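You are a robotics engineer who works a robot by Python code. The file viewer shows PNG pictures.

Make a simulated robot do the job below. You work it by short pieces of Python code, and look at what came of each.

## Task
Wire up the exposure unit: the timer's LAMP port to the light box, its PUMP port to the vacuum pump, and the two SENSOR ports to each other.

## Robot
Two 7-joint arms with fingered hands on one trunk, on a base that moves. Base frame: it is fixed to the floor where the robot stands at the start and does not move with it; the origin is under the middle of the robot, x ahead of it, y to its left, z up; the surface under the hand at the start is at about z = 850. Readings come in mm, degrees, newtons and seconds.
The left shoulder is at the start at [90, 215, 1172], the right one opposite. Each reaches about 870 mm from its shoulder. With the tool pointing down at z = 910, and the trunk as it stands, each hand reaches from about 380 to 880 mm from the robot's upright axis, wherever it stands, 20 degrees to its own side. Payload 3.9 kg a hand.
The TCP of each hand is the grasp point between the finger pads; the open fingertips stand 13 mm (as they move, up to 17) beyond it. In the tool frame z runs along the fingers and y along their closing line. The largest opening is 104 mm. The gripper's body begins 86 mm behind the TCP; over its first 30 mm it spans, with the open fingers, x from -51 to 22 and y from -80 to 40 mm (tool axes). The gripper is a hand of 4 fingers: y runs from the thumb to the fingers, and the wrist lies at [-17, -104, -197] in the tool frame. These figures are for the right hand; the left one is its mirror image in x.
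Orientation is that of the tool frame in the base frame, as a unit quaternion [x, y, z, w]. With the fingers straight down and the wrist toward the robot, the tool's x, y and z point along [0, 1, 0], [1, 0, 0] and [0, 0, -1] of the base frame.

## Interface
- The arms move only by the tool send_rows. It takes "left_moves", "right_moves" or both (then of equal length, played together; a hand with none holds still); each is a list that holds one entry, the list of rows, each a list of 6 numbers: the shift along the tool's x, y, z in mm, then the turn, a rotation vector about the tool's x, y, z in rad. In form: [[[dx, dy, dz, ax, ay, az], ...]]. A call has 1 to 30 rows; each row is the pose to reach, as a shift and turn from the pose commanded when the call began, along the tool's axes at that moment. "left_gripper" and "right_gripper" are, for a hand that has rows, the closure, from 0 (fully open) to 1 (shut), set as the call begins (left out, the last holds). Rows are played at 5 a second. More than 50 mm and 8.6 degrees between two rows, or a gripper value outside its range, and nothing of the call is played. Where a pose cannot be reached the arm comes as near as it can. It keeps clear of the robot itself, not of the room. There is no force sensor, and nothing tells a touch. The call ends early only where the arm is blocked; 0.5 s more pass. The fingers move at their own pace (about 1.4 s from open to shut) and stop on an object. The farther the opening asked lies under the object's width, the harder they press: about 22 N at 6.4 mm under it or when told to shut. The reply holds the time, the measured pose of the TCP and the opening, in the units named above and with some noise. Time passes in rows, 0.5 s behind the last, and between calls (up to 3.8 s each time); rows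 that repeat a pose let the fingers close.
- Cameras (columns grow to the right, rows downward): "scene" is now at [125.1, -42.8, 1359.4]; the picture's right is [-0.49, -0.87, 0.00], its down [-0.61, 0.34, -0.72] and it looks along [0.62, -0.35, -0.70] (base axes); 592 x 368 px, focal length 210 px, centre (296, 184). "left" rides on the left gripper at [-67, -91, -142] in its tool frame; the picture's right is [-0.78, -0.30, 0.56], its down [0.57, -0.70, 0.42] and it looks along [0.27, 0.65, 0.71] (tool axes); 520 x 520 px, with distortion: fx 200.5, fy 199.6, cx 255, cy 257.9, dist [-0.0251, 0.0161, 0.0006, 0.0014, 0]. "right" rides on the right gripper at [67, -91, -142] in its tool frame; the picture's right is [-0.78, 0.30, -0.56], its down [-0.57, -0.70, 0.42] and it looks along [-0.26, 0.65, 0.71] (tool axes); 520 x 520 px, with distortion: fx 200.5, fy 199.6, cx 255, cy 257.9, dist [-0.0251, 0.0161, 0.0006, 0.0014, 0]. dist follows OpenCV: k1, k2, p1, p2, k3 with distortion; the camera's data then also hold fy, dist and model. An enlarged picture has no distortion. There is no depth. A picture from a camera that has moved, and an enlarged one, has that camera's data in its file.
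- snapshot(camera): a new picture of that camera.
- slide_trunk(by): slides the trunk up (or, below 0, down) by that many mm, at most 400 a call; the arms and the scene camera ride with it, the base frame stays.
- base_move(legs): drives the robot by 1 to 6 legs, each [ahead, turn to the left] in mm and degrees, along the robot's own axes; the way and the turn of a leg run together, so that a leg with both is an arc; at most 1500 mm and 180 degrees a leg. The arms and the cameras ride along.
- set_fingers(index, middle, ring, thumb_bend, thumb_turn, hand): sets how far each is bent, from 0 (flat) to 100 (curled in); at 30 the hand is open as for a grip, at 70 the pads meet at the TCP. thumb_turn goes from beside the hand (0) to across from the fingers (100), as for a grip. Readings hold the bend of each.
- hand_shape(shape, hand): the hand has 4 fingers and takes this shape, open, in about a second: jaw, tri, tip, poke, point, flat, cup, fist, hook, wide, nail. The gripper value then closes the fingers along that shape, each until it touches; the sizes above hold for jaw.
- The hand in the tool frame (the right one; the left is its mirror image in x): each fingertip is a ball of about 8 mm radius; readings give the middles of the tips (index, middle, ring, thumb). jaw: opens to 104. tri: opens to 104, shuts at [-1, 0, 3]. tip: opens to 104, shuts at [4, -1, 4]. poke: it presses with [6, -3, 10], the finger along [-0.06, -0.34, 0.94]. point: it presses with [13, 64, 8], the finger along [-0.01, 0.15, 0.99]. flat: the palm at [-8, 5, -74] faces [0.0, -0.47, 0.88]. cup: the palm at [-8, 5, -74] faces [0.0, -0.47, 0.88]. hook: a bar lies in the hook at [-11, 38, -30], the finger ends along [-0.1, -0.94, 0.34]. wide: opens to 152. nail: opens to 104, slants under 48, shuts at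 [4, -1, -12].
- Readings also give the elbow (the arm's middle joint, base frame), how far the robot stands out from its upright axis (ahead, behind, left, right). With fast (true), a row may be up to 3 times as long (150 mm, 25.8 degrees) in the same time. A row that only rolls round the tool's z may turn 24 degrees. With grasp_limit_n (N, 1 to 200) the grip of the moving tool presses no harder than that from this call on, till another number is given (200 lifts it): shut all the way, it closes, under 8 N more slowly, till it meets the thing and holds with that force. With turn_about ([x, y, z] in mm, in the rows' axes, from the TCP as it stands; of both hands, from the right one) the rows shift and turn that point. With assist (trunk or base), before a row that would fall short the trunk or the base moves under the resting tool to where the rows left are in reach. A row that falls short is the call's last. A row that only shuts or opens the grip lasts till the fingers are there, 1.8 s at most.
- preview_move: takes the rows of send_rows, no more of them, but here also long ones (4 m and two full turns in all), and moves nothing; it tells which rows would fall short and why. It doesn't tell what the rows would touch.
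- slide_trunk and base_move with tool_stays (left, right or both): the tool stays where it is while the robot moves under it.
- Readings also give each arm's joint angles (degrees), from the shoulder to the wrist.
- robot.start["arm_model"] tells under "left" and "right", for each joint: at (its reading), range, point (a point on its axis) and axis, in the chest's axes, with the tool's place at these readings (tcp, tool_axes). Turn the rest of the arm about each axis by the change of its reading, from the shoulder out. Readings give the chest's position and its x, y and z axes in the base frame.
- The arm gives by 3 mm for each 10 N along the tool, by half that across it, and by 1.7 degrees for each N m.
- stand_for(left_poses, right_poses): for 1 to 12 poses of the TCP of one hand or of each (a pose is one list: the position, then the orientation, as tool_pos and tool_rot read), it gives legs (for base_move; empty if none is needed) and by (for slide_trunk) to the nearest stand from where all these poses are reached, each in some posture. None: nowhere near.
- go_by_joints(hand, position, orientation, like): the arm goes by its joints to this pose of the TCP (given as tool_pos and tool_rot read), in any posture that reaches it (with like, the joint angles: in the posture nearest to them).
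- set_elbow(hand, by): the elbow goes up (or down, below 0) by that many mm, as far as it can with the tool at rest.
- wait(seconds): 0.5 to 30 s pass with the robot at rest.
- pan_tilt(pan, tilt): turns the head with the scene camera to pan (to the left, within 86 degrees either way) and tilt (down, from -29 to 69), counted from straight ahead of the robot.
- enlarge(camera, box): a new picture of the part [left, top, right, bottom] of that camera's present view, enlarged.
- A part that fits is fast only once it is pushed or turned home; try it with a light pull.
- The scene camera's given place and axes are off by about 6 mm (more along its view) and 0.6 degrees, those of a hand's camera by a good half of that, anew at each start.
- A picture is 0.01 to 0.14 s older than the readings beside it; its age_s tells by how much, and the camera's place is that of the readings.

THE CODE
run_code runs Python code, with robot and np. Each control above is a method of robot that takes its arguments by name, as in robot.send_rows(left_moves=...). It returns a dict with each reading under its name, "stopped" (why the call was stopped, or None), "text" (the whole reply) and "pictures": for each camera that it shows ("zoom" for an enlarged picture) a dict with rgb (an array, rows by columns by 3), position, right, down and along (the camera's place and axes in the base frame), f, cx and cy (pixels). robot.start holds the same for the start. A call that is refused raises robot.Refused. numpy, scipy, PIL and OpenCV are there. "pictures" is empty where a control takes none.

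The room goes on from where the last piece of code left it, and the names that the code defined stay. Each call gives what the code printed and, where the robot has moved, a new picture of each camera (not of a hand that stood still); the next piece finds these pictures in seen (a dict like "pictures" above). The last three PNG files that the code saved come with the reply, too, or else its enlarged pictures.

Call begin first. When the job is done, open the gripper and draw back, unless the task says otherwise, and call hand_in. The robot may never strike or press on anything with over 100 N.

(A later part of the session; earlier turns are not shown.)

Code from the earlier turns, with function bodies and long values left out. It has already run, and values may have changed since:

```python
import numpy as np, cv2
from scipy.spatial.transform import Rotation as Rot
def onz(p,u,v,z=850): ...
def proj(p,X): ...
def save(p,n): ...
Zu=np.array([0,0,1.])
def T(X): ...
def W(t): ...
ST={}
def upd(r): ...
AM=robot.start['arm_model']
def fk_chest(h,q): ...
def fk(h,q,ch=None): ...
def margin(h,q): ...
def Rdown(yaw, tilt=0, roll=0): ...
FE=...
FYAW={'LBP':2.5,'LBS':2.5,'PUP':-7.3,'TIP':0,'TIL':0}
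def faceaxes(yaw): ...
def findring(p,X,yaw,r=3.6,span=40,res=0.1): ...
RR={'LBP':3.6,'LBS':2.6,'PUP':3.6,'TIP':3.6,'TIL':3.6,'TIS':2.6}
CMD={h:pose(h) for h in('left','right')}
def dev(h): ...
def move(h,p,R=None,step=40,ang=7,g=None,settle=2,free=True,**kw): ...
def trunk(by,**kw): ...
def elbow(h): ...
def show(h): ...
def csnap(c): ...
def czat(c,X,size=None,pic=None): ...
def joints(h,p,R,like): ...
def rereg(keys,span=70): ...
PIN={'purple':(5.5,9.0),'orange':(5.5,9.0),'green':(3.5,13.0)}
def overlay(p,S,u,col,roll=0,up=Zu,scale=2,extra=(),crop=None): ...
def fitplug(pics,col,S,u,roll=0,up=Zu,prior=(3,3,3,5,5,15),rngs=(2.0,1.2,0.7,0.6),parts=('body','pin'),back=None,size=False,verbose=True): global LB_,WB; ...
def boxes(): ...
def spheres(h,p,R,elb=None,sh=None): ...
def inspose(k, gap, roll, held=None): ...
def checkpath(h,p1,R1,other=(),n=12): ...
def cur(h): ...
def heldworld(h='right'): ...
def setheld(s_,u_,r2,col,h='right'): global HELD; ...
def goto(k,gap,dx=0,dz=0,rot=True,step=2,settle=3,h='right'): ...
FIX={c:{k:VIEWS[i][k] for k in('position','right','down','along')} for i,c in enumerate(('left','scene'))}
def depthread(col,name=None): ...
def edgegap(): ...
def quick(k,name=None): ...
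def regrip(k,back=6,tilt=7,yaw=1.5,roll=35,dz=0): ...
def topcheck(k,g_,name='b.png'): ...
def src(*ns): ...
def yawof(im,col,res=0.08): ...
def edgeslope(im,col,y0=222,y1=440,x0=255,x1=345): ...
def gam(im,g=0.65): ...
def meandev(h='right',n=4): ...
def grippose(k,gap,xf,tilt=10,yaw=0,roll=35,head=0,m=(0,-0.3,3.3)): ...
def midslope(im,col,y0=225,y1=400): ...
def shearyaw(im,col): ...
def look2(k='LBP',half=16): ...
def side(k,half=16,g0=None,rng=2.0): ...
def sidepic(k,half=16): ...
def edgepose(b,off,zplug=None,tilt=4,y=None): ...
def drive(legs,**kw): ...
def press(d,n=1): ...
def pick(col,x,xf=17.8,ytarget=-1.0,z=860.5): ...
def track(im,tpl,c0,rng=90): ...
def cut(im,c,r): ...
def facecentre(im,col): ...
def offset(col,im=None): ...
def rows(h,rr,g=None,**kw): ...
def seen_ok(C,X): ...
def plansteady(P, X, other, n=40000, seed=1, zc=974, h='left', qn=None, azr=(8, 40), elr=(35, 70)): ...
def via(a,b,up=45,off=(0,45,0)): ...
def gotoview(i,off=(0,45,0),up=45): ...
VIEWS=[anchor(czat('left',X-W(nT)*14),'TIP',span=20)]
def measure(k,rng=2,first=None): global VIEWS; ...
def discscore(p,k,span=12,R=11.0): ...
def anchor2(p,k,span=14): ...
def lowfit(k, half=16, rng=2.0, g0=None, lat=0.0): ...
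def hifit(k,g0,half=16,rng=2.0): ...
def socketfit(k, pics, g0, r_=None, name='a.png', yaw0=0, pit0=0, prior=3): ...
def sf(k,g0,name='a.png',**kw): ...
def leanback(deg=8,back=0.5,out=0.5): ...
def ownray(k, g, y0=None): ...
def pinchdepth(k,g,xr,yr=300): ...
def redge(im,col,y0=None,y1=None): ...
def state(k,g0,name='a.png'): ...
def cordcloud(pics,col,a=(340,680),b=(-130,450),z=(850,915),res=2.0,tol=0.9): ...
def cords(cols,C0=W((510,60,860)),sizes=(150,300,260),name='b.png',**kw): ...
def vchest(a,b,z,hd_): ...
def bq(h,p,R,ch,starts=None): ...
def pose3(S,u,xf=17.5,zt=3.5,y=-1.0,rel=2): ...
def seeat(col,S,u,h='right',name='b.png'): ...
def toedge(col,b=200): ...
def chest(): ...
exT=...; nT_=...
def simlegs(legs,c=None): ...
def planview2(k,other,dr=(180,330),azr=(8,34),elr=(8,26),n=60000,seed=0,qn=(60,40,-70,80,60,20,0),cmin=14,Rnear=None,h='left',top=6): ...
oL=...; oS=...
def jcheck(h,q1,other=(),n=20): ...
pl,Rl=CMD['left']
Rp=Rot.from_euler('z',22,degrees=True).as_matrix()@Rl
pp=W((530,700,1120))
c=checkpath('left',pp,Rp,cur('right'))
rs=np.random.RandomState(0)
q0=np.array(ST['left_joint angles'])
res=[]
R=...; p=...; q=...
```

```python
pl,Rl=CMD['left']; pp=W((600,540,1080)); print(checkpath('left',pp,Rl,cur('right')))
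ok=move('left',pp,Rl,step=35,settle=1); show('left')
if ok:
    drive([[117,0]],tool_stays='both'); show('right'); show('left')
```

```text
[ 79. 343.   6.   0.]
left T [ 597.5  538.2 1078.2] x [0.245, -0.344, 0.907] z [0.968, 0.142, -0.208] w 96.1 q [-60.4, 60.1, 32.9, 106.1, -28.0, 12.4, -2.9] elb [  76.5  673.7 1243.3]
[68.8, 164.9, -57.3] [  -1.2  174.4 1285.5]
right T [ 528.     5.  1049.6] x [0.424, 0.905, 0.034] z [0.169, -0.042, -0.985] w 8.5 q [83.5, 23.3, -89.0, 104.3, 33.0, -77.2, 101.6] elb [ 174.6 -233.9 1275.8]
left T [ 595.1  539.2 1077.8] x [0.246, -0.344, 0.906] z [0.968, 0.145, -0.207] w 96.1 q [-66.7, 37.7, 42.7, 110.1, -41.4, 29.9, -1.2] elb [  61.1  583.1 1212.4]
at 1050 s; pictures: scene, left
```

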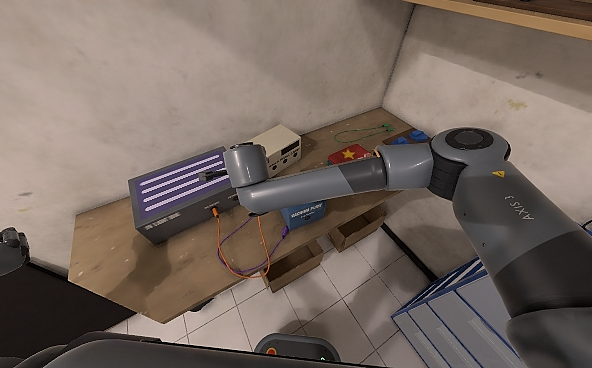

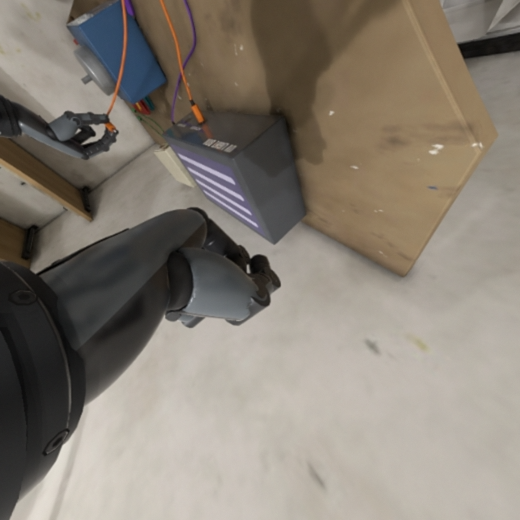

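```python
drive([[0,45]],tool_stays='both'); show('right'); show('left')
drive([[-100,0]],tool_stays='both'); show('right'); show('left')
pl,Rl=CMD['left']; pp=W((640,400,1100)); Rp=Rot.from_euler('z',-20,degrees=True).as_matrix()@Rl; print(checkpath('left',pp,Rp,cur('right'))); move('left',pp,Rp,step=35,settle=1); show('left')
```

```text
[68.5, 162.9, -14.3] [  -1.2  174.3 1285.2]
right T [ 522.   -10.3 1051. ] x [0.448, 0.893, 0.038] z [0.172, -0.045, -0.984] w 8.5 q [64.7, 89.0, -88.8, 143.7, 26.8, -84.3, 119.7] elb [ 260.  -280.4 1327.2]
left T [ 605.3  519.3 1076.8] x [0.232, -0.353, 0.907] z [0.972, 0.11, -0.206] w 96.1 q [20.2, 73.6, -35.5, 97.7, -51.9, 17.9, 19.6] elb [  87.2  683.3 1205.8]
[-26.0, 187.3, -14.1] [-102.9  161.  1288.5]
right T [ 518.3  -10.8 1050.2] x [0.448, 0.893, 0.038] z [0.172, -0.045, -0.984] w 8.5 q [68.5, 77.0, -86.1, 123.6, 32.9, -79.2, 112.4] elb [ 207.8 -259.4 1312.9]
left T [ 603.8  519.1 1078.3] x [0.232, -0.353, 0.907] z [0.972, 0.11, -0.206] w 96.1 q [38.1, 59.1, -42.6, 72.7, -52.3, 26.9, 15.4] elb [  72.3  634.3 1188.2]
[111. 269.  56.   0.]
left T [ 640.9  400.8 1099.6] x [0.096, -0.407, 0.908] z [0.951, -0.232, -0.204] w 96.1 q [51.2, 45.2, -46.4, 57.9, -49.7, 44.6, 4.4] elb [ 145.6  575.5 1185.5]
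at 1064 s; pictures: scene, right, left
```

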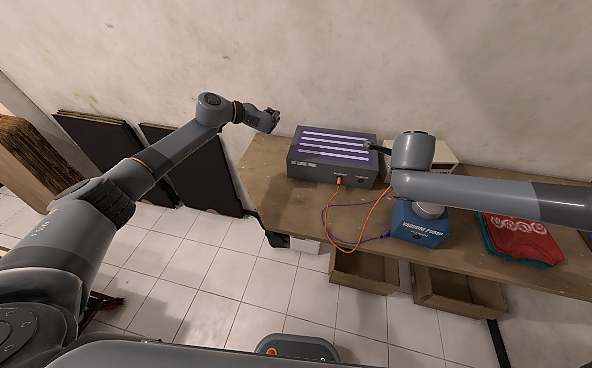

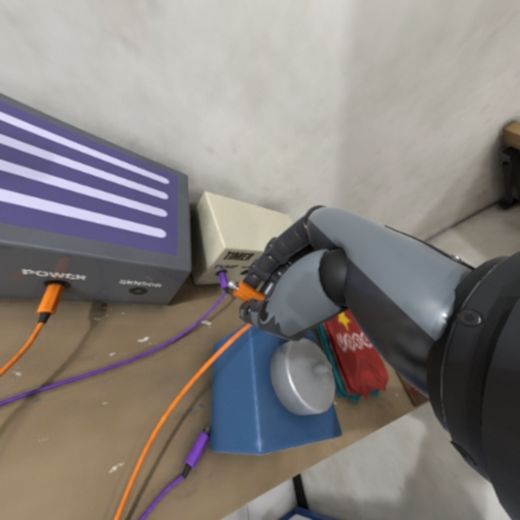

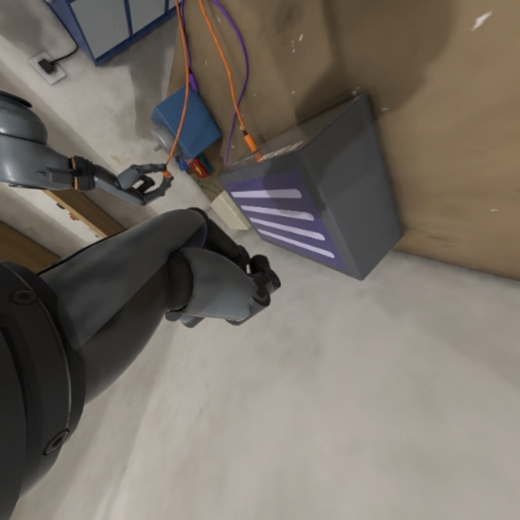

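```python
drive([[0,-43]],tool_stays='both'); show('right')
drive([[126,0]],tool_stays='both'); show('right')
drive([[0,25]],tool_stays='both'); show('right'); show('left')
upd(robot.pan_tilt(pan=5,tilt=50))
rereg(['s1','s2','s3','s4','s5','s6','s7','s9','s13','LBS'])
```

```text
[-32.5, 190.6, -57.2] [-104.4  160.6 1292.5]
right T [ 517.7  -11.4 1048.8] x [0.449, 0.893, 0.031] z [0.169, -0.05, -0.984] w 8.5 q [84.8, 9.5, -87.0, 76.9, 36.7, -68.7, 93.1] elb [ 112.3 -182.3 1267.9]
[40.4, 82.2, -57.0] [   3.8   86.7 1290. ]
right T [ 522.   -10.5 1048. ] x [0.449, 0.893, 0.031] z [0.169, -0.05, -0.984] w 9.1 q [82.7, 12.1, -87.6, 100.6, 32.0, -85.9, 105.6] elb [ 207.4 -269.4 1259.7]
[39.8, 80.4, -31.8] [   3.    87.7 1292.4]
right T [ 520.7   -7.  1049.1] x [0.443, 0.896, 0.034] z [0.172, -0.047, -0.984] w 9.1 q [72.8, 43.2, -85.9, 122.9, 29.9, -96.7, 115.7] elb [ 295.8 -298.8 1257.3]
left T [ 639.2  406.2 1099.4] x [0.098, -0.406, 0.908] z [0.955, -0.218, -0.2] w 96.1 q [-13.7, 76.3, -1.0, 92.9, -32.9, 40.6, -5.1] elb [ 140.2  575.3 1220.5]
s1 0.29 [-21.    8.8   0. ]; s2 0.74 [ 1.4 -5.7  0. ]; s3 0.56 [ 0.7 -5.6  0. ]; s4 0.99 [ 2.9 -5.9  0. ]; s6 0.99 [ 2.3 -6.2  0. ]; s7 0.79 [ 1.3 -6.5  0. ]; s9 0.99 [-1.8 -5.5  0. ]; s13 0.76 [ 1.1 -6.8  0. ]; LBS 0.41 [  7.5 -22.    0. ]; 
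rot 0.39 res [0.  0.1 0.1 0.  0.1]
chest [   2.    90.6 1292.4] heading -8.9
at 1083 s; pictures: scene, right, left, 2308_zoom.png, 2309_zoom.png, 2310_zoom.png
```

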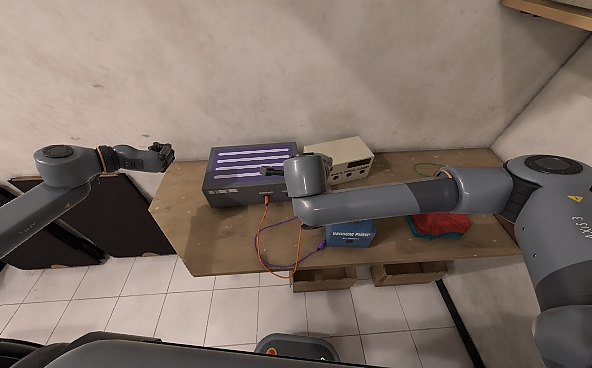

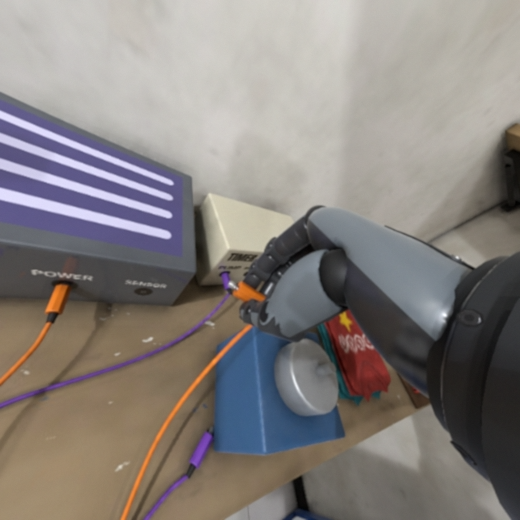

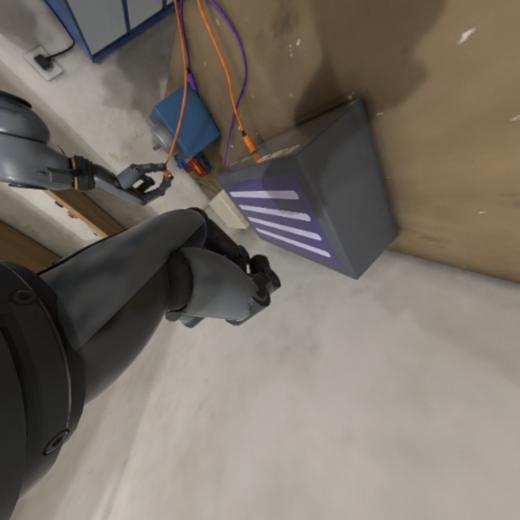

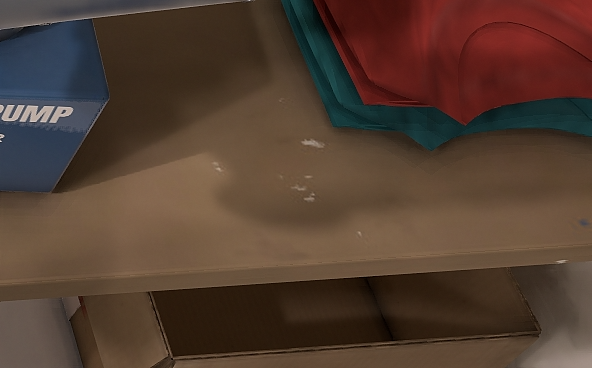

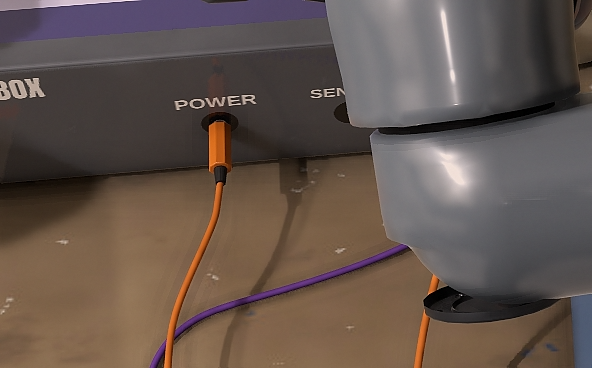

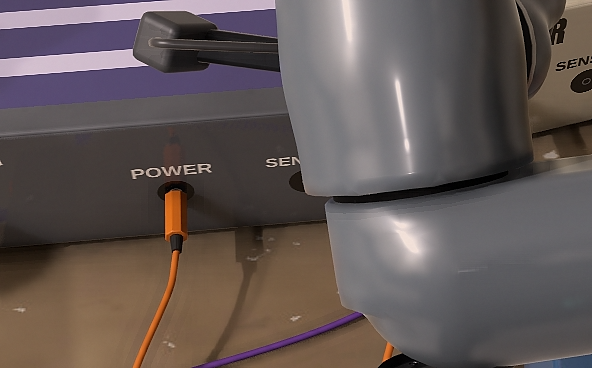

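```python
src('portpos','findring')
pic=csnap('scene')
for k in ('TIS','TIL'):
    X=W(FE[k]); p=czat('scene',X,pic=pic); v,Y,_=findring(p,X,FYAW[k],RR[k],span=40); Y=onz(p,*proj(p,Y),FE[k][2]); print(k,round(v,2),T(Y-X))
save(p,'a.png')
depthread('orange')
for gap in (14,-9): print(bq('right',*inspose('TIL',gap,35),None))
print(bq('left',oS[0][1],oS[0][2],None)); print(bq('left',oL[3][1],oL[3][2],None))
```

```text
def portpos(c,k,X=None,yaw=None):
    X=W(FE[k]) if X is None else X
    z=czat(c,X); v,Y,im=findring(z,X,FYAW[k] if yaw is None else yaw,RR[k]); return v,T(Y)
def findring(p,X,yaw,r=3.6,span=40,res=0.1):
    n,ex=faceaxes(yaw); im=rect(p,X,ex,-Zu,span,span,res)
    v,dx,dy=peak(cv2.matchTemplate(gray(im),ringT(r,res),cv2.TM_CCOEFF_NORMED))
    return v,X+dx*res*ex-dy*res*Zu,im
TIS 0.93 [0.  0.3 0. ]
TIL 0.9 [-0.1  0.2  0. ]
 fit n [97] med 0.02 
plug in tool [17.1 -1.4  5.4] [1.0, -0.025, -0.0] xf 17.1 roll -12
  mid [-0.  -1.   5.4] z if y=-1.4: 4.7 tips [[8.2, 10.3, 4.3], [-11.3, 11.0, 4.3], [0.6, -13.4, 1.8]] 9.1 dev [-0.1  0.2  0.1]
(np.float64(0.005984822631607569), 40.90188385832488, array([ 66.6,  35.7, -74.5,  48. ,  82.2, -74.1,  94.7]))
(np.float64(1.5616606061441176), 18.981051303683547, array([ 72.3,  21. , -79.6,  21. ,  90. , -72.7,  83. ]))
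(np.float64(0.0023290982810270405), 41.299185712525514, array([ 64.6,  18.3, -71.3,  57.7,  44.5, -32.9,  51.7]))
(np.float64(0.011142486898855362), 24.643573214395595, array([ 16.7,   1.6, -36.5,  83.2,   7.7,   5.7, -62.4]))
at 1083 s; pictures: a.png
```

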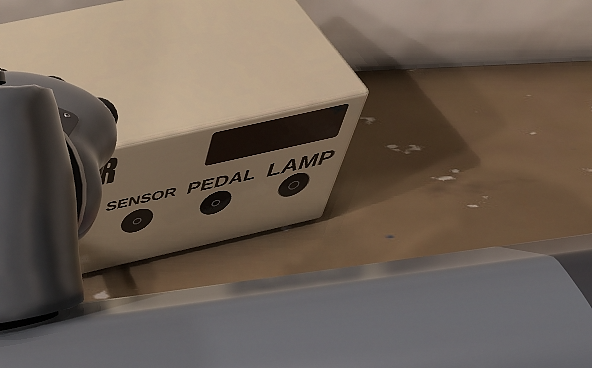

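```python
for pp,R in [((615,-15,1005),Rdown(-50,3,0)),((650,-110,1002),Rdown(-70,3,5))]:
    c=checkpath('right',W(pp),R,cur('left')); print(c)
    if c[3]>1 or c[0]<-5: break
    move('right',W(pp),R,step=12,ang=3,settle=1)
show('right'); save(czat('left',W((560,-60,920)),200),'a.png')
```

```text
[ 28. 240.  18.   0.]
[ 20. 250.  19.   0.]
right T [ 649.4 -109.6 1000.2] x [0.937, 0.344, 0.056] z [0.023, 0.099, -0.995] w 9.1 q [70.3, 31.9, -73.9, 78.7, 48.9, -96.0, 122.6] elb [ 314.  -251.4 1231.3]
at 1088 s; pictures: scene, right, a.png
```

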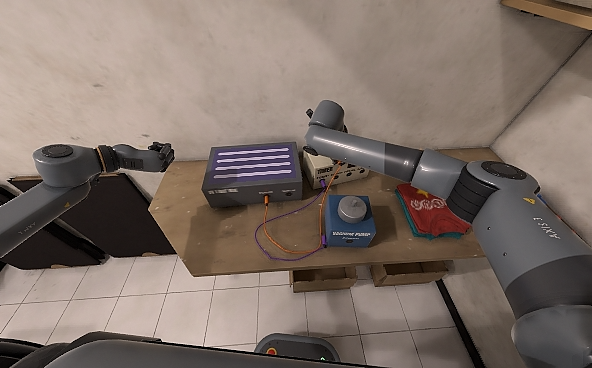

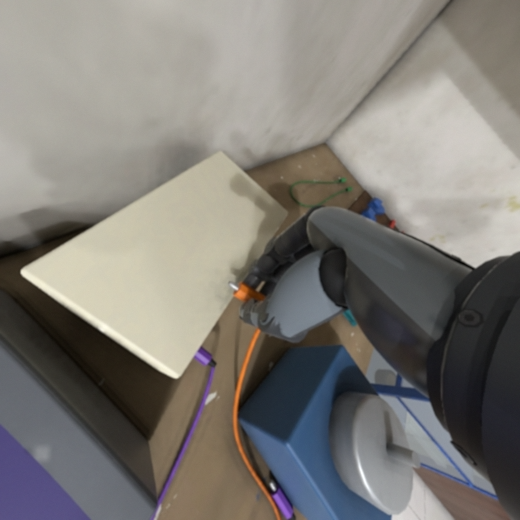

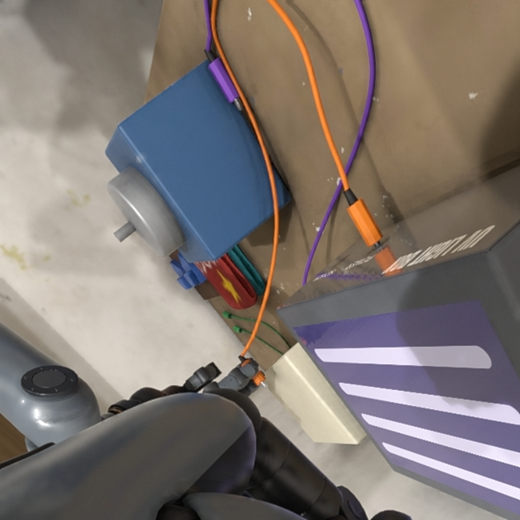

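```python
save(czat('scene',W((470,20,870)),130),'a.png'); save(czat('left',W((430,0,860)),110),'b.png')
```

```text
at 1088 s; pictures: a.png, b.png
```

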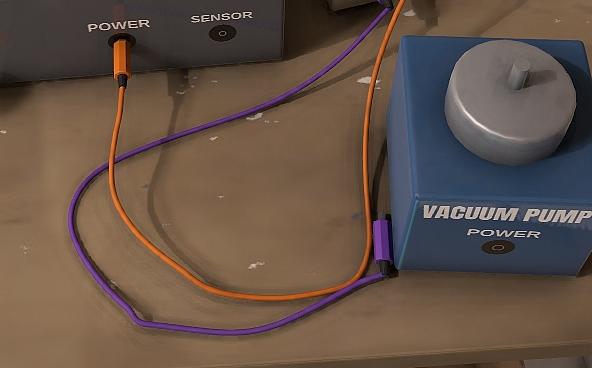

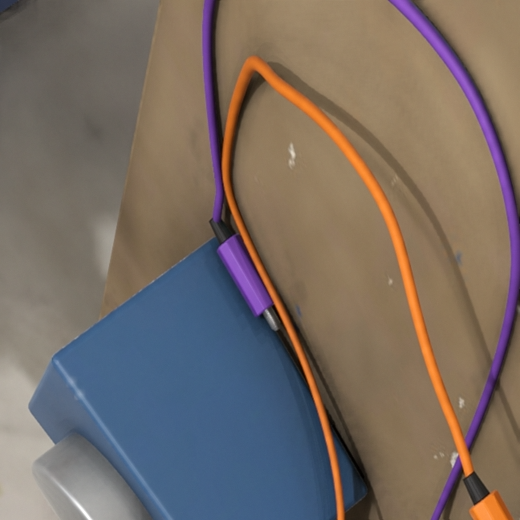

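```python
move('right',W((660,-200,1000)),Rdown(-75,3,10),step=10,ang=3,settle=1)
trunk(-70,tool_stays='both'); show('right'); show('left')
pI,RI=inspose('TIL',22,35); print(T(pI)); pU=pI+Zu*100
c=checkpath('right',pU,RI,cur('left')); print(c)
move('right',pU,RI,step=10,ang=3,settle=1); show('right'); depthread('orange')
save(czat('left',W((560,-80,920)),200),'a.png')
```

```text
chest [   4.6   92.7 1224.1]
right T [ 658.7 -198.1 1000.1] x [0.965, 0.257, 0.053] z [0.006, 0.179, -0.984] w 9.6 q [72.7, 43.0, -67.5, 79.0, 57.1, -97.0, 114.9] elb [ 296.8 -297.4 1203.2]
left T [ 638.1  414.5 1099.7] x [0.101, -0.406, 0.908] z [0.957, -0.211, -0.2] w 96.1 q [-17.5, 83.1, 7.7, 95.5, -31.0, 42.1, 2.0] elb [ 138.9  584.2 1189.2]
[ 640.1 -244.5  902.2]
[ 22. 466.  19.   0.]
right T [ 638.2 -244.4 1003.3] x [0.98, 0.198, -0.012] z [-0.125, 0.564, -0.816] w 9.6 q [68.8, 47.2, -54.8, 67.5, 76.6, -96.3, 100.4] elb [ 282.7 -318.1 1197.9]
 fit n [77] med 0.05 
plug in tool [17.2 -1.8  5.2] [1.0, -0.017, 0.008] xf 17.3 roll -11
  mid [-0.1 -1.5  5.1] z if y=-1.6: 4.9 tips [[7.5, 9.8, 2.8], [-10.7, 11.3, 3.0], [0.1, -13.8, 1.9]] 9.6 dev [-1.3  0.   0.7]
at 1095 s; pictures: scene, right, a.png
```

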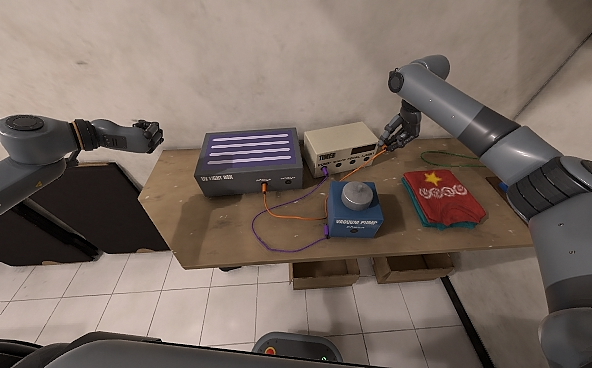

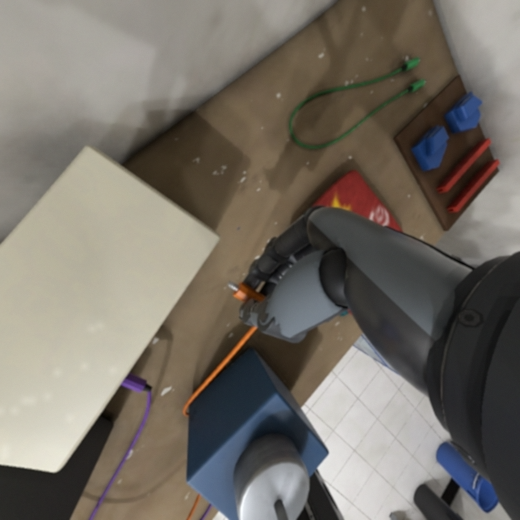

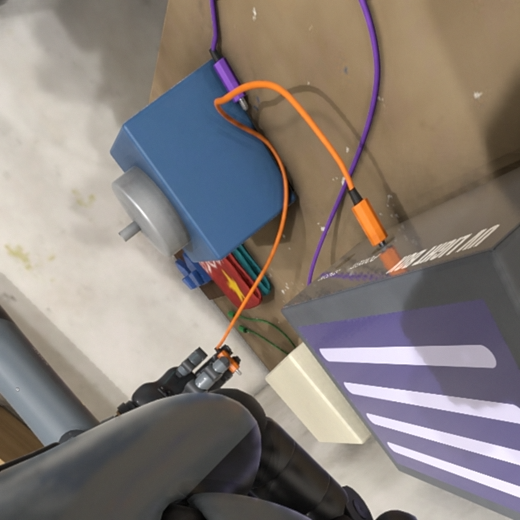

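```python
pI,RI=inspose('TIL',22,35); move('right',pI,RI,step=10,settle=2); show('right')
oth=spheres('right',*inspose('TIL',0,35),elbow('right'))
X=W(FE['TIL']); P=X+nT_*60-exT*100; P[2]=974
oS=plansteady(P,X,oth,n=30000,qn=[70,20,-70,60,40,-40,50],elr=(48,70),azr=(12,40))
oL=planview2('TIL',oth,Rnear=oS[0][2],cmin=18)
save(czat('scene',W((600,-150,900)),130),'a.png')
```

```text
right T [ 639.8 -245.7  901.3] x [0.98, 0.2, -0.005] z [-0.119, 0.56, -0.82] w 7.9 q [62.9, 42.6, -59.2, 61.7, 73.2, -85.7, 98.2] elb [ 280.9 -303.9 1158.5]
88
[ 706.3 -119.5  955.3] z [0.33, -0.42, -0.85] y [0.86, 0.5, 0.08] [ 62.   8. -63.  62.   8. -71. 121.] [ 33.  31.  31.  62. 229.]
[719.1 -99.4 958. ] z [0.04, -0.28, -0.96] y [0.87, -0.45, 0.17] [ 68.  23. -66.  66.  47. -41.  51.] [ 43.  93.  14.  48. 261.]
[ 702.7 -115.5  958.1] z [0.12, -0.42, -0.9] y [0.94, 0.35, -0.04] [ 64.  11. -61.  64.  23. -68. 106.] [ 43.  39.  21.  64. 243.]
[716.2 -94.3 963.9] z [0.07, -0.01, -1.0] y [0.93, -0.36, 0.07] [ 74.  17. -71.  61.  42. -58.  56.] [ 62.  69.  25.  55. 241.]
[ 714.4 -101.5  957.5] z [0.25, -0.2, -0.95] y [0.96, -0.08, 0.28] [ 63.  17. -67.  68.  14. -58.  85.] [ 37.  68.  32.  52. 228.]
184 camera places
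342 candidates
  [ 671.   -51.4 1022.9] z [0.99, -0.0, -0.17] y [0.08, -0.88, 0.46] [ 41.  30. -62.  84. -66. -37.  56.] clear 20 128 [287.  24.  10.]
  [ 605.2 -106.9 1042.3] z [0.79, -0.61, -0.05] y [-0.44, -0.62, 0.65] [ 30.  26. -51.  95.  34.  18. -49.] clear 26 104 [297.  25.   9.]
  [ 668.8    7.  1013. ] z [0.96, 0.14, -0.26] y [0.25, -0.87, 0.44] [ 34.  32. -57.  93. -55. -42.  41.] clear 20 178 [324.  22.  10.]
  [ 604.4 -128.9  997.6] z [0.6, -0.67, -0.43] y [-0.24, -0.66, 0.71] [ 39.  30. -58.  93.  39.   6. -24.] clear 24 90 [309.  27.  11.]
  [ 678.7  -41.7 1046.3] z [1.0, 0.05, 0.06] y [0.03, -0.96, 0.26] [ 39.  29. -57.  82. -76. -34.  43.] clear 28 128 [292.  18.  11.]
  [ 668.2  -68.6 1039.8] z [0.99, -0.17, 0.01] y [-0.16, -0.94, 0.29] [ 18.   1. -31.  89. -10.  -3. -56.] clear 26 112 [292.  18.  11.]
at 1098 s; pictures: scene, right, a.png
```

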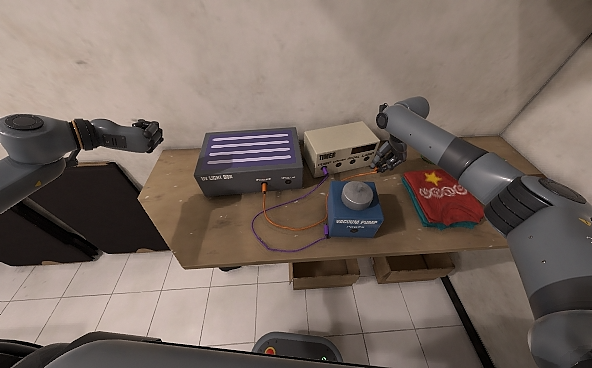

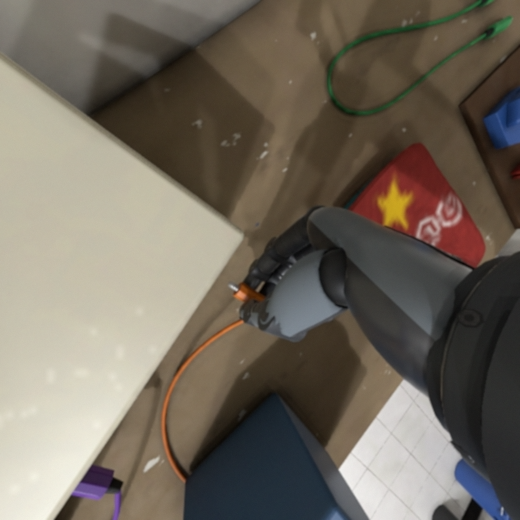

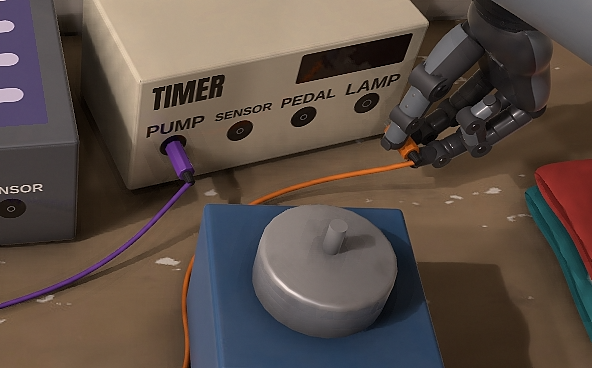

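```python
OBSP=[(oL[5][1],oL[5][2]),(oS[3][1]+Zu*25,oS[3][2])]; STD=oS[3]
v=(OBSP[0][0]+W((-20,40,90)),OBSP[0][1]); c=checkpath('left',*v,cur('right')); print(c)
if c[0]>15 and c[3]<1:
    move('left',*v,step=35,settle=0); c=checkpath('left',*OBSP[0],cur('right')); print(c)
    if c[0]>10 and c[3]<1: move('left',*OBSP[0],step=15,settle=3)
show('left'); goto('TIL',10); print(dev('right'))
p=czat('left',W(FE['TIL'])-nT_*12); save(p,'a.png')
```

```text
[ 75. 144.  30.   0.]
[ 26. 113.  20.   0.]
left T [ 668.7  -70.  1039.5] x [0.042, 0.288, 0.957] z [0.985, -0.17, 0.008] w 96.1 q [17.5, -3.4, -22.3, 80.8, -65.5, 9.3, -5.8] elb [209.9 246.4 958.6]
(array([ 1.1, -1.5,  0.7]), array([-0. ,  0.1, -0.1]))
at 1106 s; pictures: scene, right, left, a.png
```

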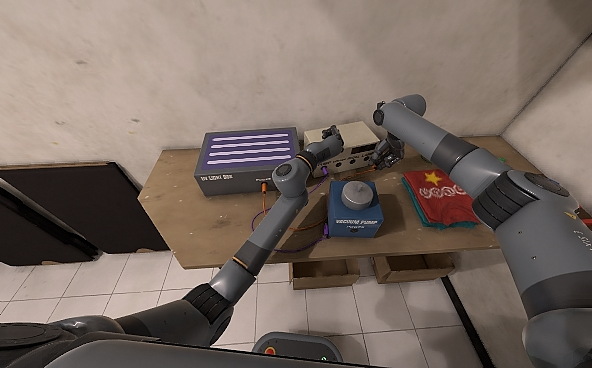

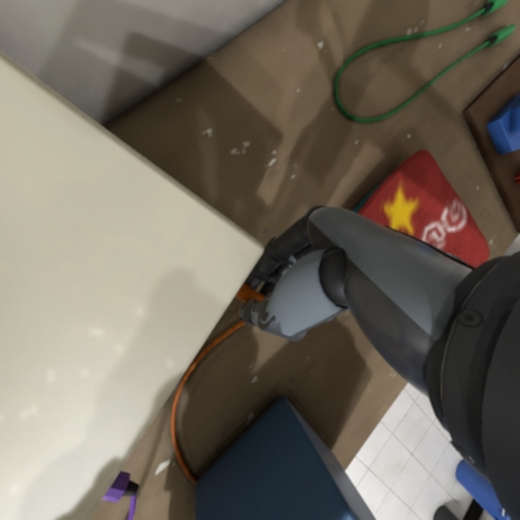

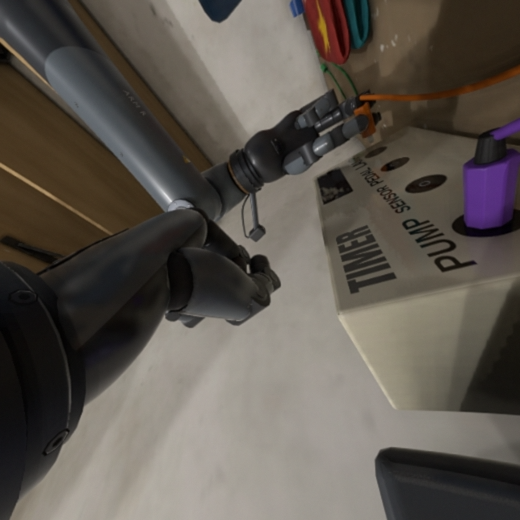

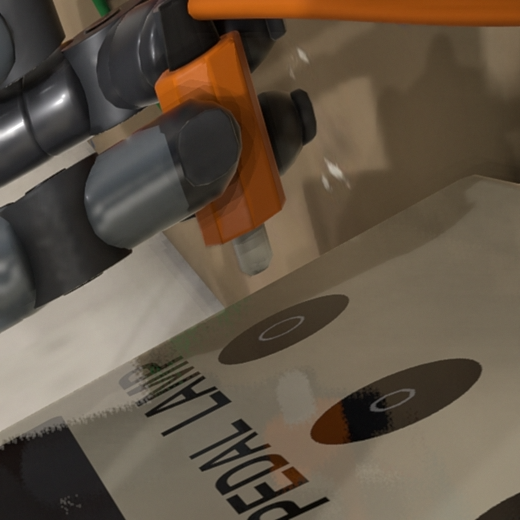

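```python
v=via(CMD['left'],OBSP[1],45,(0,45,0)); print(checkpath('left',*v,cur('right')))
sv=CMD['left']; CMD['left']=v; print(checkpath('left',*OBSP[1],cur('right'))); CMD['left']=sv
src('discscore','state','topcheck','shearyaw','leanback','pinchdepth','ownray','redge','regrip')
```

```text
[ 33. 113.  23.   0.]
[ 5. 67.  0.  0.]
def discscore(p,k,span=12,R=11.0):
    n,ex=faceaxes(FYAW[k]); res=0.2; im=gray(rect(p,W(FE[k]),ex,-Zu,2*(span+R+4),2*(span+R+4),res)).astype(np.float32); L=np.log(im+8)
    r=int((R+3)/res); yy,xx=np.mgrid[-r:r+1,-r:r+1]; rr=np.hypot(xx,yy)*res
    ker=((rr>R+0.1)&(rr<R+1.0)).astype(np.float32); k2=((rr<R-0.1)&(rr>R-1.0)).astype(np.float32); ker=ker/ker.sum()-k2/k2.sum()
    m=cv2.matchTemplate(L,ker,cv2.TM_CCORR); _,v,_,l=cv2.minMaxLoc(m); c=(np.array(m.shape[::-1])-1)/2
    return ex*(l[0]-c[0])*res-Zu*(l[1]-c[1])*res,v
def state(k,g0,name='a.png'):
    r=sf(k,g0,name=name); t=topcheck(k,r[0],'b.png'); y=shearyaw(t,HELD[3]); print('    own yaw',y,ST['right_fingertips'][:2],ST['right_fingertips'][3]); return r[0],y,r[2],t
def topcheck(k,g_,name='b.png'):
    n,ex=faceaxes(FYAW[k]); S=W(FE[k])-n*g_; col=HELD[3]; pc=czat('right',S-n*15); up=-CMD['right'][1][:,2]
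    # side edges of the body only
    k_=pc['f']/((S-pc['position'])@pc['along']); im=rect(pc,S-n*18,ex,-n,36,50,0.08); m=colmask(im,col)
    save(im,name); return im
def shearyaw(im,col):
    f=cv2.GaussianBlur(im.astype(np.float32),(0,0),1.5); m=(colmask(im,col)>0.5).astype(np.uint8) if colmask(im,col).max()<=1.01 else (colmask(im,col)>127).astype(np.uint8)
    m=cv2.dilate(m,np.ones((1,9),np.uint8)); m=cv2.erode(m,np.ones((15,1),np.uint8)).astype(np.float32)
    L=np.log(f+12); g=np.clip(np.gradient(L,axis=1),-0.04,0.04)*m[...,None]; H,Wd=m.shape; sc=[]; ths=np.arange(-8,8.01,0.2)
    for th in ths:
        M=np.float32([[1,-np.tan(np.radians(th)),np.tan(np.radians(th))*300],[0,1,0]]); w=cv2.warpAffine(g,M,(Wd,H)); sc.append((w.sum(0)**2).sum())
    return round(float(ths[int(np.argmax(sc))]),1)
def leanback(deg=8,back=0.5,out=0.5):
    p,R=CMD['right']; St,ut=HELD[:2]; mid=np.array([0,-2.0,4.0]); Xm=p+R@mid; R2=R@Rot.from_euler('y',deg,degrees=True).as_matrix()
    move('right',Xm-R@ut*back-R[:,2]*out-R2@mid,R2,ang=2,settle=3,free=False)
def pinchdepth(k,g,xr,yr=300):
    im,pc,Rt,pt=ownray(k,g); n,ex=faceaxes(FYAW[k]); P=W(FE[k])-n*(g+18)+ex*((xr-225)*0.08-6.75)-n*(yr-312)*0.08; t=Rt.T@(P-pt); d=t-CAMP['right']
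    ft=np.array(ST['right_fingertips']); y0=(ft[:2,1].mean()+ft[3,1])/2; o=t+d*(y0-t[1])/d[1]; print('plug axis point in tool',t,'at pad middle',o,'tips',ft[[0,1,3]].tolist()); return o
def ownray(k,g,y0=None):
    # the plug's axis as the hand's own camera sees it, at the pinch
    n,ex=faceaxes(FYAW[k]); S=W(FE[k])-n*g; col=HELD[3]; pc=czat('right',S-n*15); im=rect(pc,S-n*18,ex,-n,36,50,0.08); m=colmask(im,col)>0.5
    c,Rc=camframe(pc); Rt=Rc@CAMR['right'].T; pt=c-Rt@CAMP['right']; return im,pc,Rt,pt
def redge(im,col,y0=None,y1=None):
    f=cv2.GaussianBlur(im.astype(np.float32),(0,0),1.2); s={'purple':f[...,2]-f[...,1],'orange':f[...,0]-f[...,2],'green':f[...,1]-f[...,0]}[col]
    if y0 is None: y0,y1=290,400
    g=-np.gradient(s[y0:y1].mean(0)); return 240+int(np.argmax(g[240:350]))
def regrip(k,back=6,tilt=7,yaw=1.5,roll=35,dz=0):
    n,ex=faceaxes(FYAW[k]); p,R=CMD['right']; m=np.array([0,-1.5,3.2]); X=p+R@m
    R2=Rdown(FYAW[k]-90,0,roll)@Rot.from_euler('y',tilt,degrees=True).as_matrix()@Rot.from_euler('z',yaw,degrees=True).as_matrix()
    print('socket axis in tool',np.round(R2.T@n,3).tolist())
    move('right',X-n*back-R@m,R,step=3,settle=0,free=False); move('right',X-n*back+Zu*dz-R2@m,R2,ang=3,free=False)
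at 1106 s; pictures: none, as the robot has not moved
```

```python
FIX['left']={}
m=measure('TIL'); show('left')
```

```text
[disc 0.53 120 0.91] [ 33. 113.  23.   0.] [ 5. 67. 17.  0.] True
[disc 0.49 119 1.22]  fit n [121, 26] med 0.05 
tip: gap 9.91 right 6.85 up -0.52 | axis right -0.7 up -0.9 deg
left T [713.5 -92.9 989. ] x [0.358, 0.934, 0.016] z [0.067, -0.009, -0.998] w 96.1 q [65.4, 8.0, -47.2, 59.6, 25.5, -67.8, 43.4] elb [ 379.1  214.6 1121. ]
at 1111 s; pictures: scene, left, a.png
```

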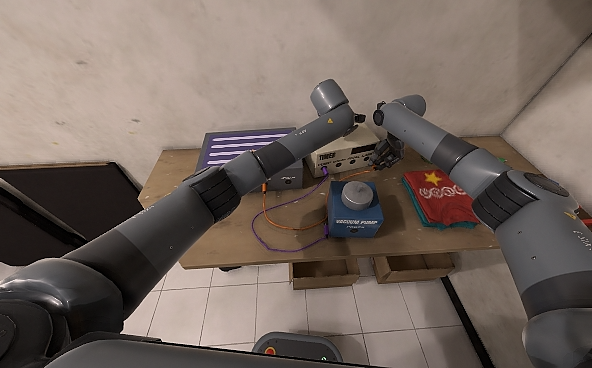

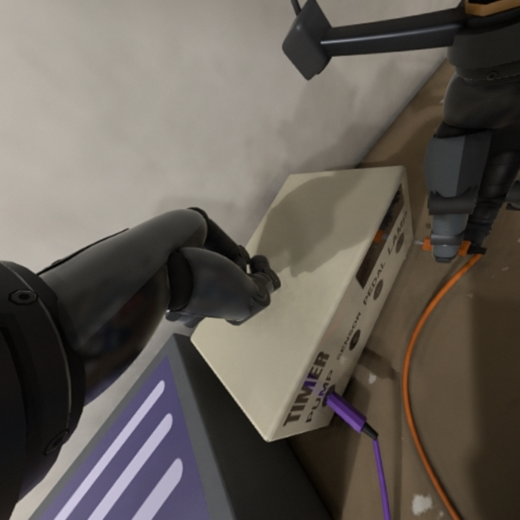

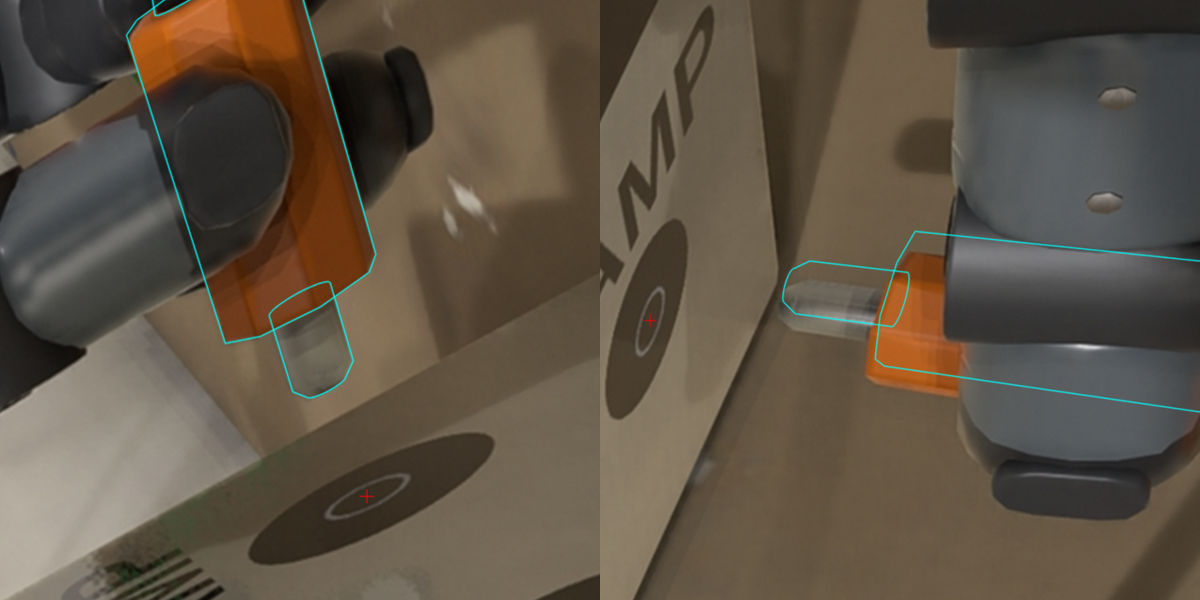

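```python
k='TIL'; n,ex=faceaxes(FYAW[k]); s_,u_,r2,d=m; up=heldworld()[3]
def refit(k,Q,S,u,r_,up,col,name='a.png',rngs=(1.0,0.7,0.6)):
    n,ex=faceaxes(FYAW[k]); s_,u_,r2=fitplug(Q,col,S,u,r_,up,prior=(3,3,3,2,2,8),rngs=rngs); d=s_+u_*PIN[col][1]-W(FE[k])
    print('tip: gap %.2f right %.2f up %.2f | axis right %.1f up %.1f deg'%(-d@n,d@ex,d[2],np.degrees(u_@ex),np.degrees(u_[2])))
    if name: save(np.hstack([overlay(p,s_,u_,col,r2,up,extra=[W(FE[k])],crop=30) for p in Q]),name)
    return s_,u_,r2,d
d0=s_-VIEWS[0]['position']; d0/=np.linalg.norm(d0)
m=refit(k,VIEWS,s_-d0*3.0,u_,r2,up,'orange')
```

```text
fit n [115, 69] med 0.05 
tip: gap 10.64 right 4.58 up -0.08 | axis right 0.7 up -1.2 deg
at 1111 s; pictures: a.png
```

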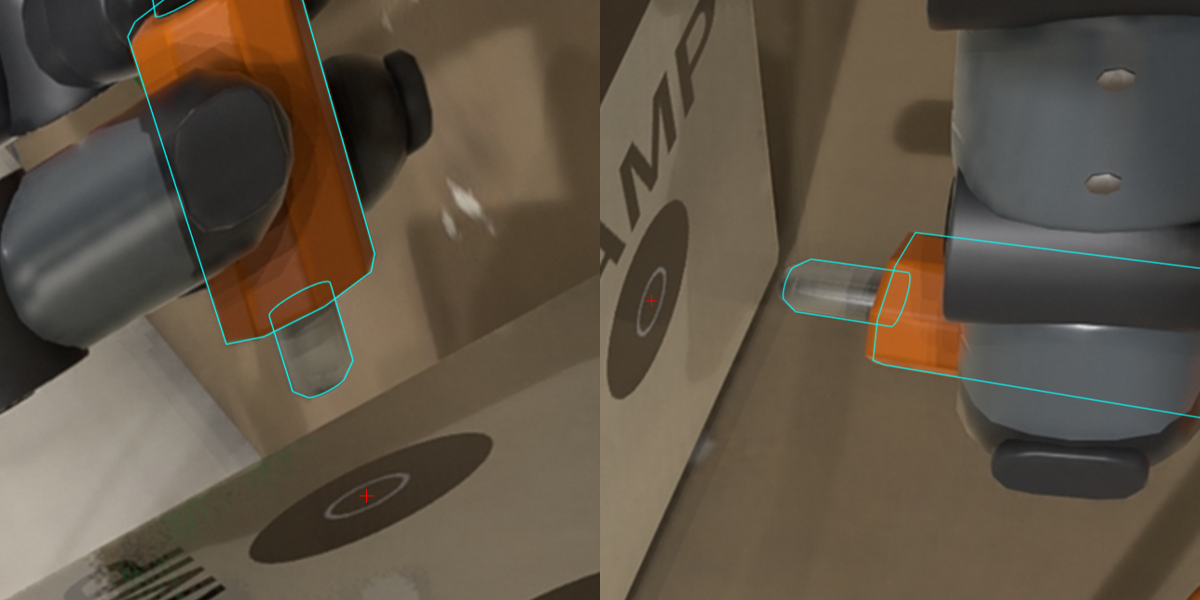

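```python
setheld(*m[:3],'orange'); goto(k,3.0,rot=False); print(dev('right'))
m=measure(k,rng=1.5)
```

```text
dev right [ 1.4 -4.2  1.5] [-0.   0.1 -0.1]
(array([ 1.4, -4.2,  1.5]), array([-0. ,  0.1, -0.1]))
[disc 0.43 119 1.25] [12. 68. 33.  0.] [ 26. 108.  49.   0.] True
[disc 0.44 115 0.93]  fit n [115, 104] med 0.05 
tip: gap 3.27 right 0.82 up 1.05 | axis right 0.6 up -1.3 deg
at 1117 s; pictures: scene, right, left, a.png
```

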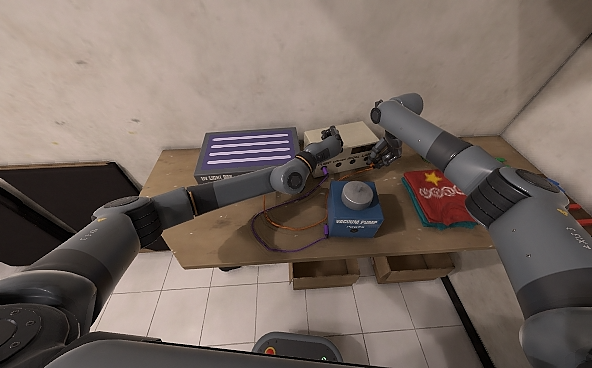

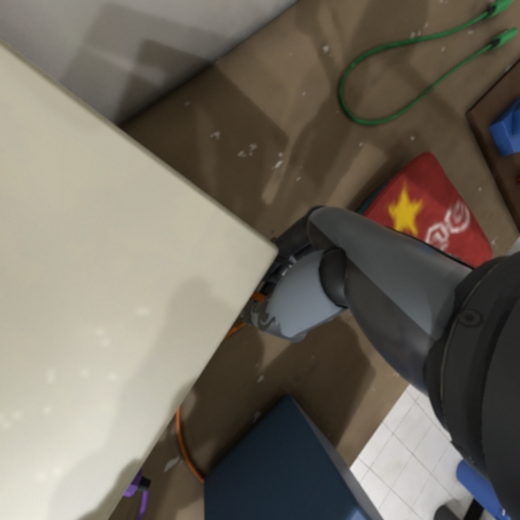

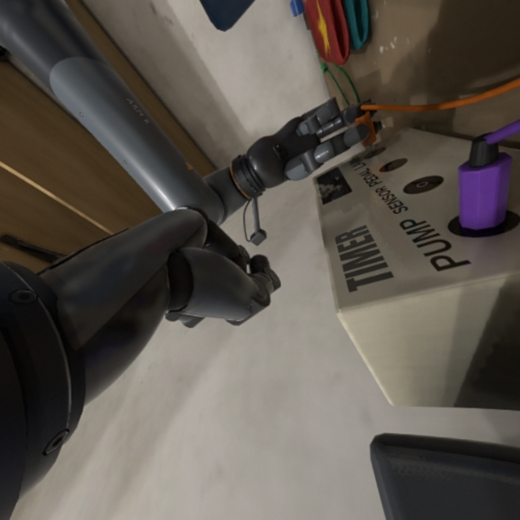

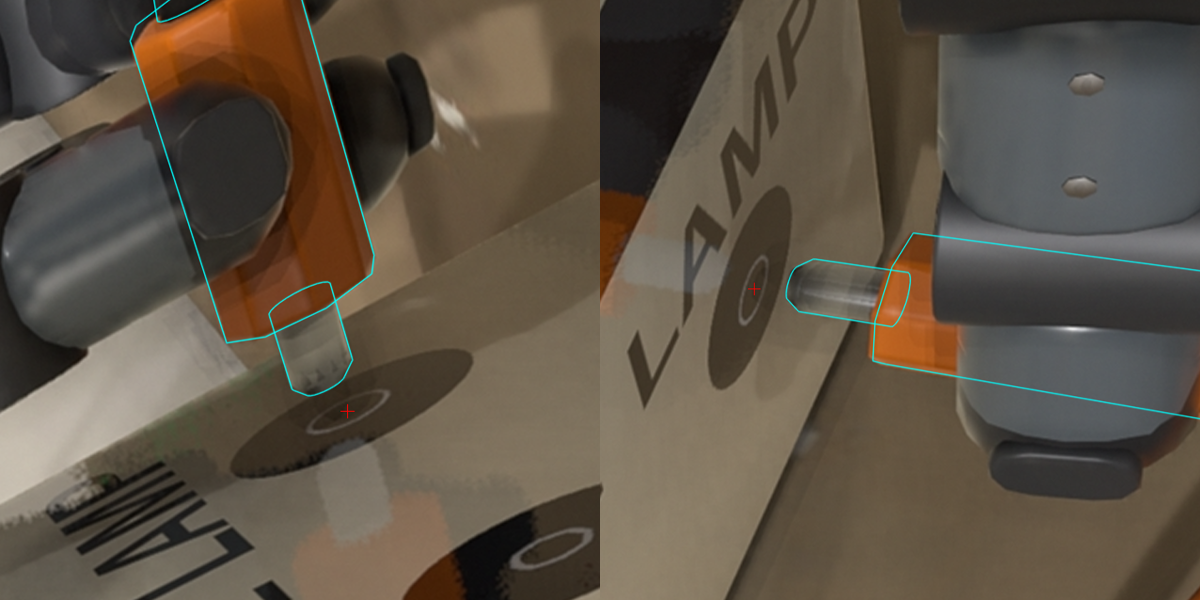

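```python
setheld(*m[:3],'orange'); goto(k,1.8,rot=True); print(dev('right'))
m=measure(k,rng=1.5)
```

```text
(array([ 0.7, -2. ,  0.1]), array([-0.1,  0.2,  0. ]))
[disc 0.47 112 0.79] [ 33. 108.  48.   0.] [ 5. 63. 30.  0.] True
[disc 0.37 112 1.29]  fit n [106, 102] med 0.06 
tip: gap 1.98 right -0.95 up 0.16 | axis right -0.5 up 0.1 deg
at 1123 s; pictures: scene, left, a.png
```

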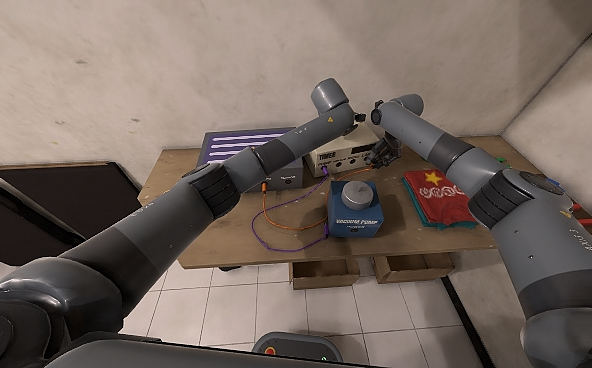

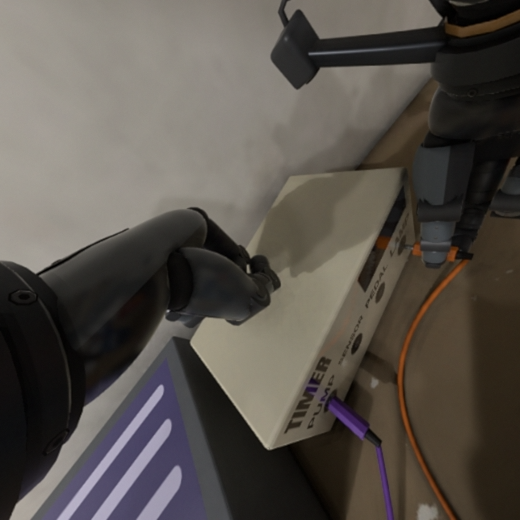

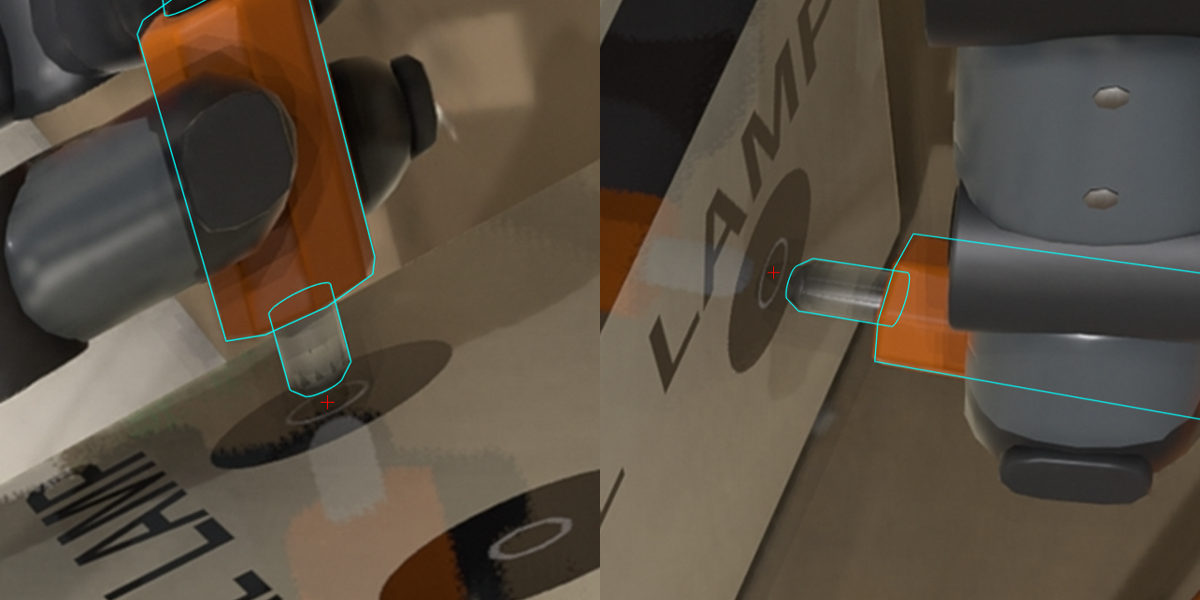

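```python
setheld(*m[:3],'orange')
pl,Rl=CMD['left']; z0=dev('left')[0][2]
for z in (980,976,973,970,967,965,963,961,959):
    move('left',np.r_[pl[:2],z],Rl,step=3,settle=2,free=False); d=dev('left'); print(z,d[0],d[1],'R',dev('right')[0])
    if d[0][2]-z0>7.0: break
save(czat('left',W(FE[k])-n*8),'a.png')
```

```text
980 [ 0.3  1.2 -0.9] [ 0.1 -0.1 -0.1] R [ 0.7 -2.2  0. ]
976 [ 0.6  0.1 -1. ] [ 0.1 -0.1 -0.1] R [ 0.7 -2.2  0. ]
973 [ 0.8  0.1 -0.7] [ 0.1 -0.1  0.1] R [ 0.7 -2.3 -0.1]
970 [ 1.1  0.2 -1.8] [ 0.1 -0.1  0.1] R [ 0.7 -2.2  0. ]
967 [ 0.3  0.2 -2.5] [ 0.1 -0.1 -0.1] R [ 0.7 -2.2  0. ]
965 [0.6 0.7 0.1] [ 0.1 -0.1 -0.1] R [ 0.6 -2.2  0. ]
963 [-0.4  0.2  1. ] [ 0.  -0.1  0.1] R [ 0.4 -2.1  0.2]
961 [-0.8 -0.1  0.3] [-0.1 -0.3  0.1] R [ 0.3 -2.   0.4]
959 [-0.7 -0.2  2.2] [-0.2 -0.2 -0.2] R [ 0.1 -1.9  0.5]
at 1131 s; pictures: scene, left, a.png
```

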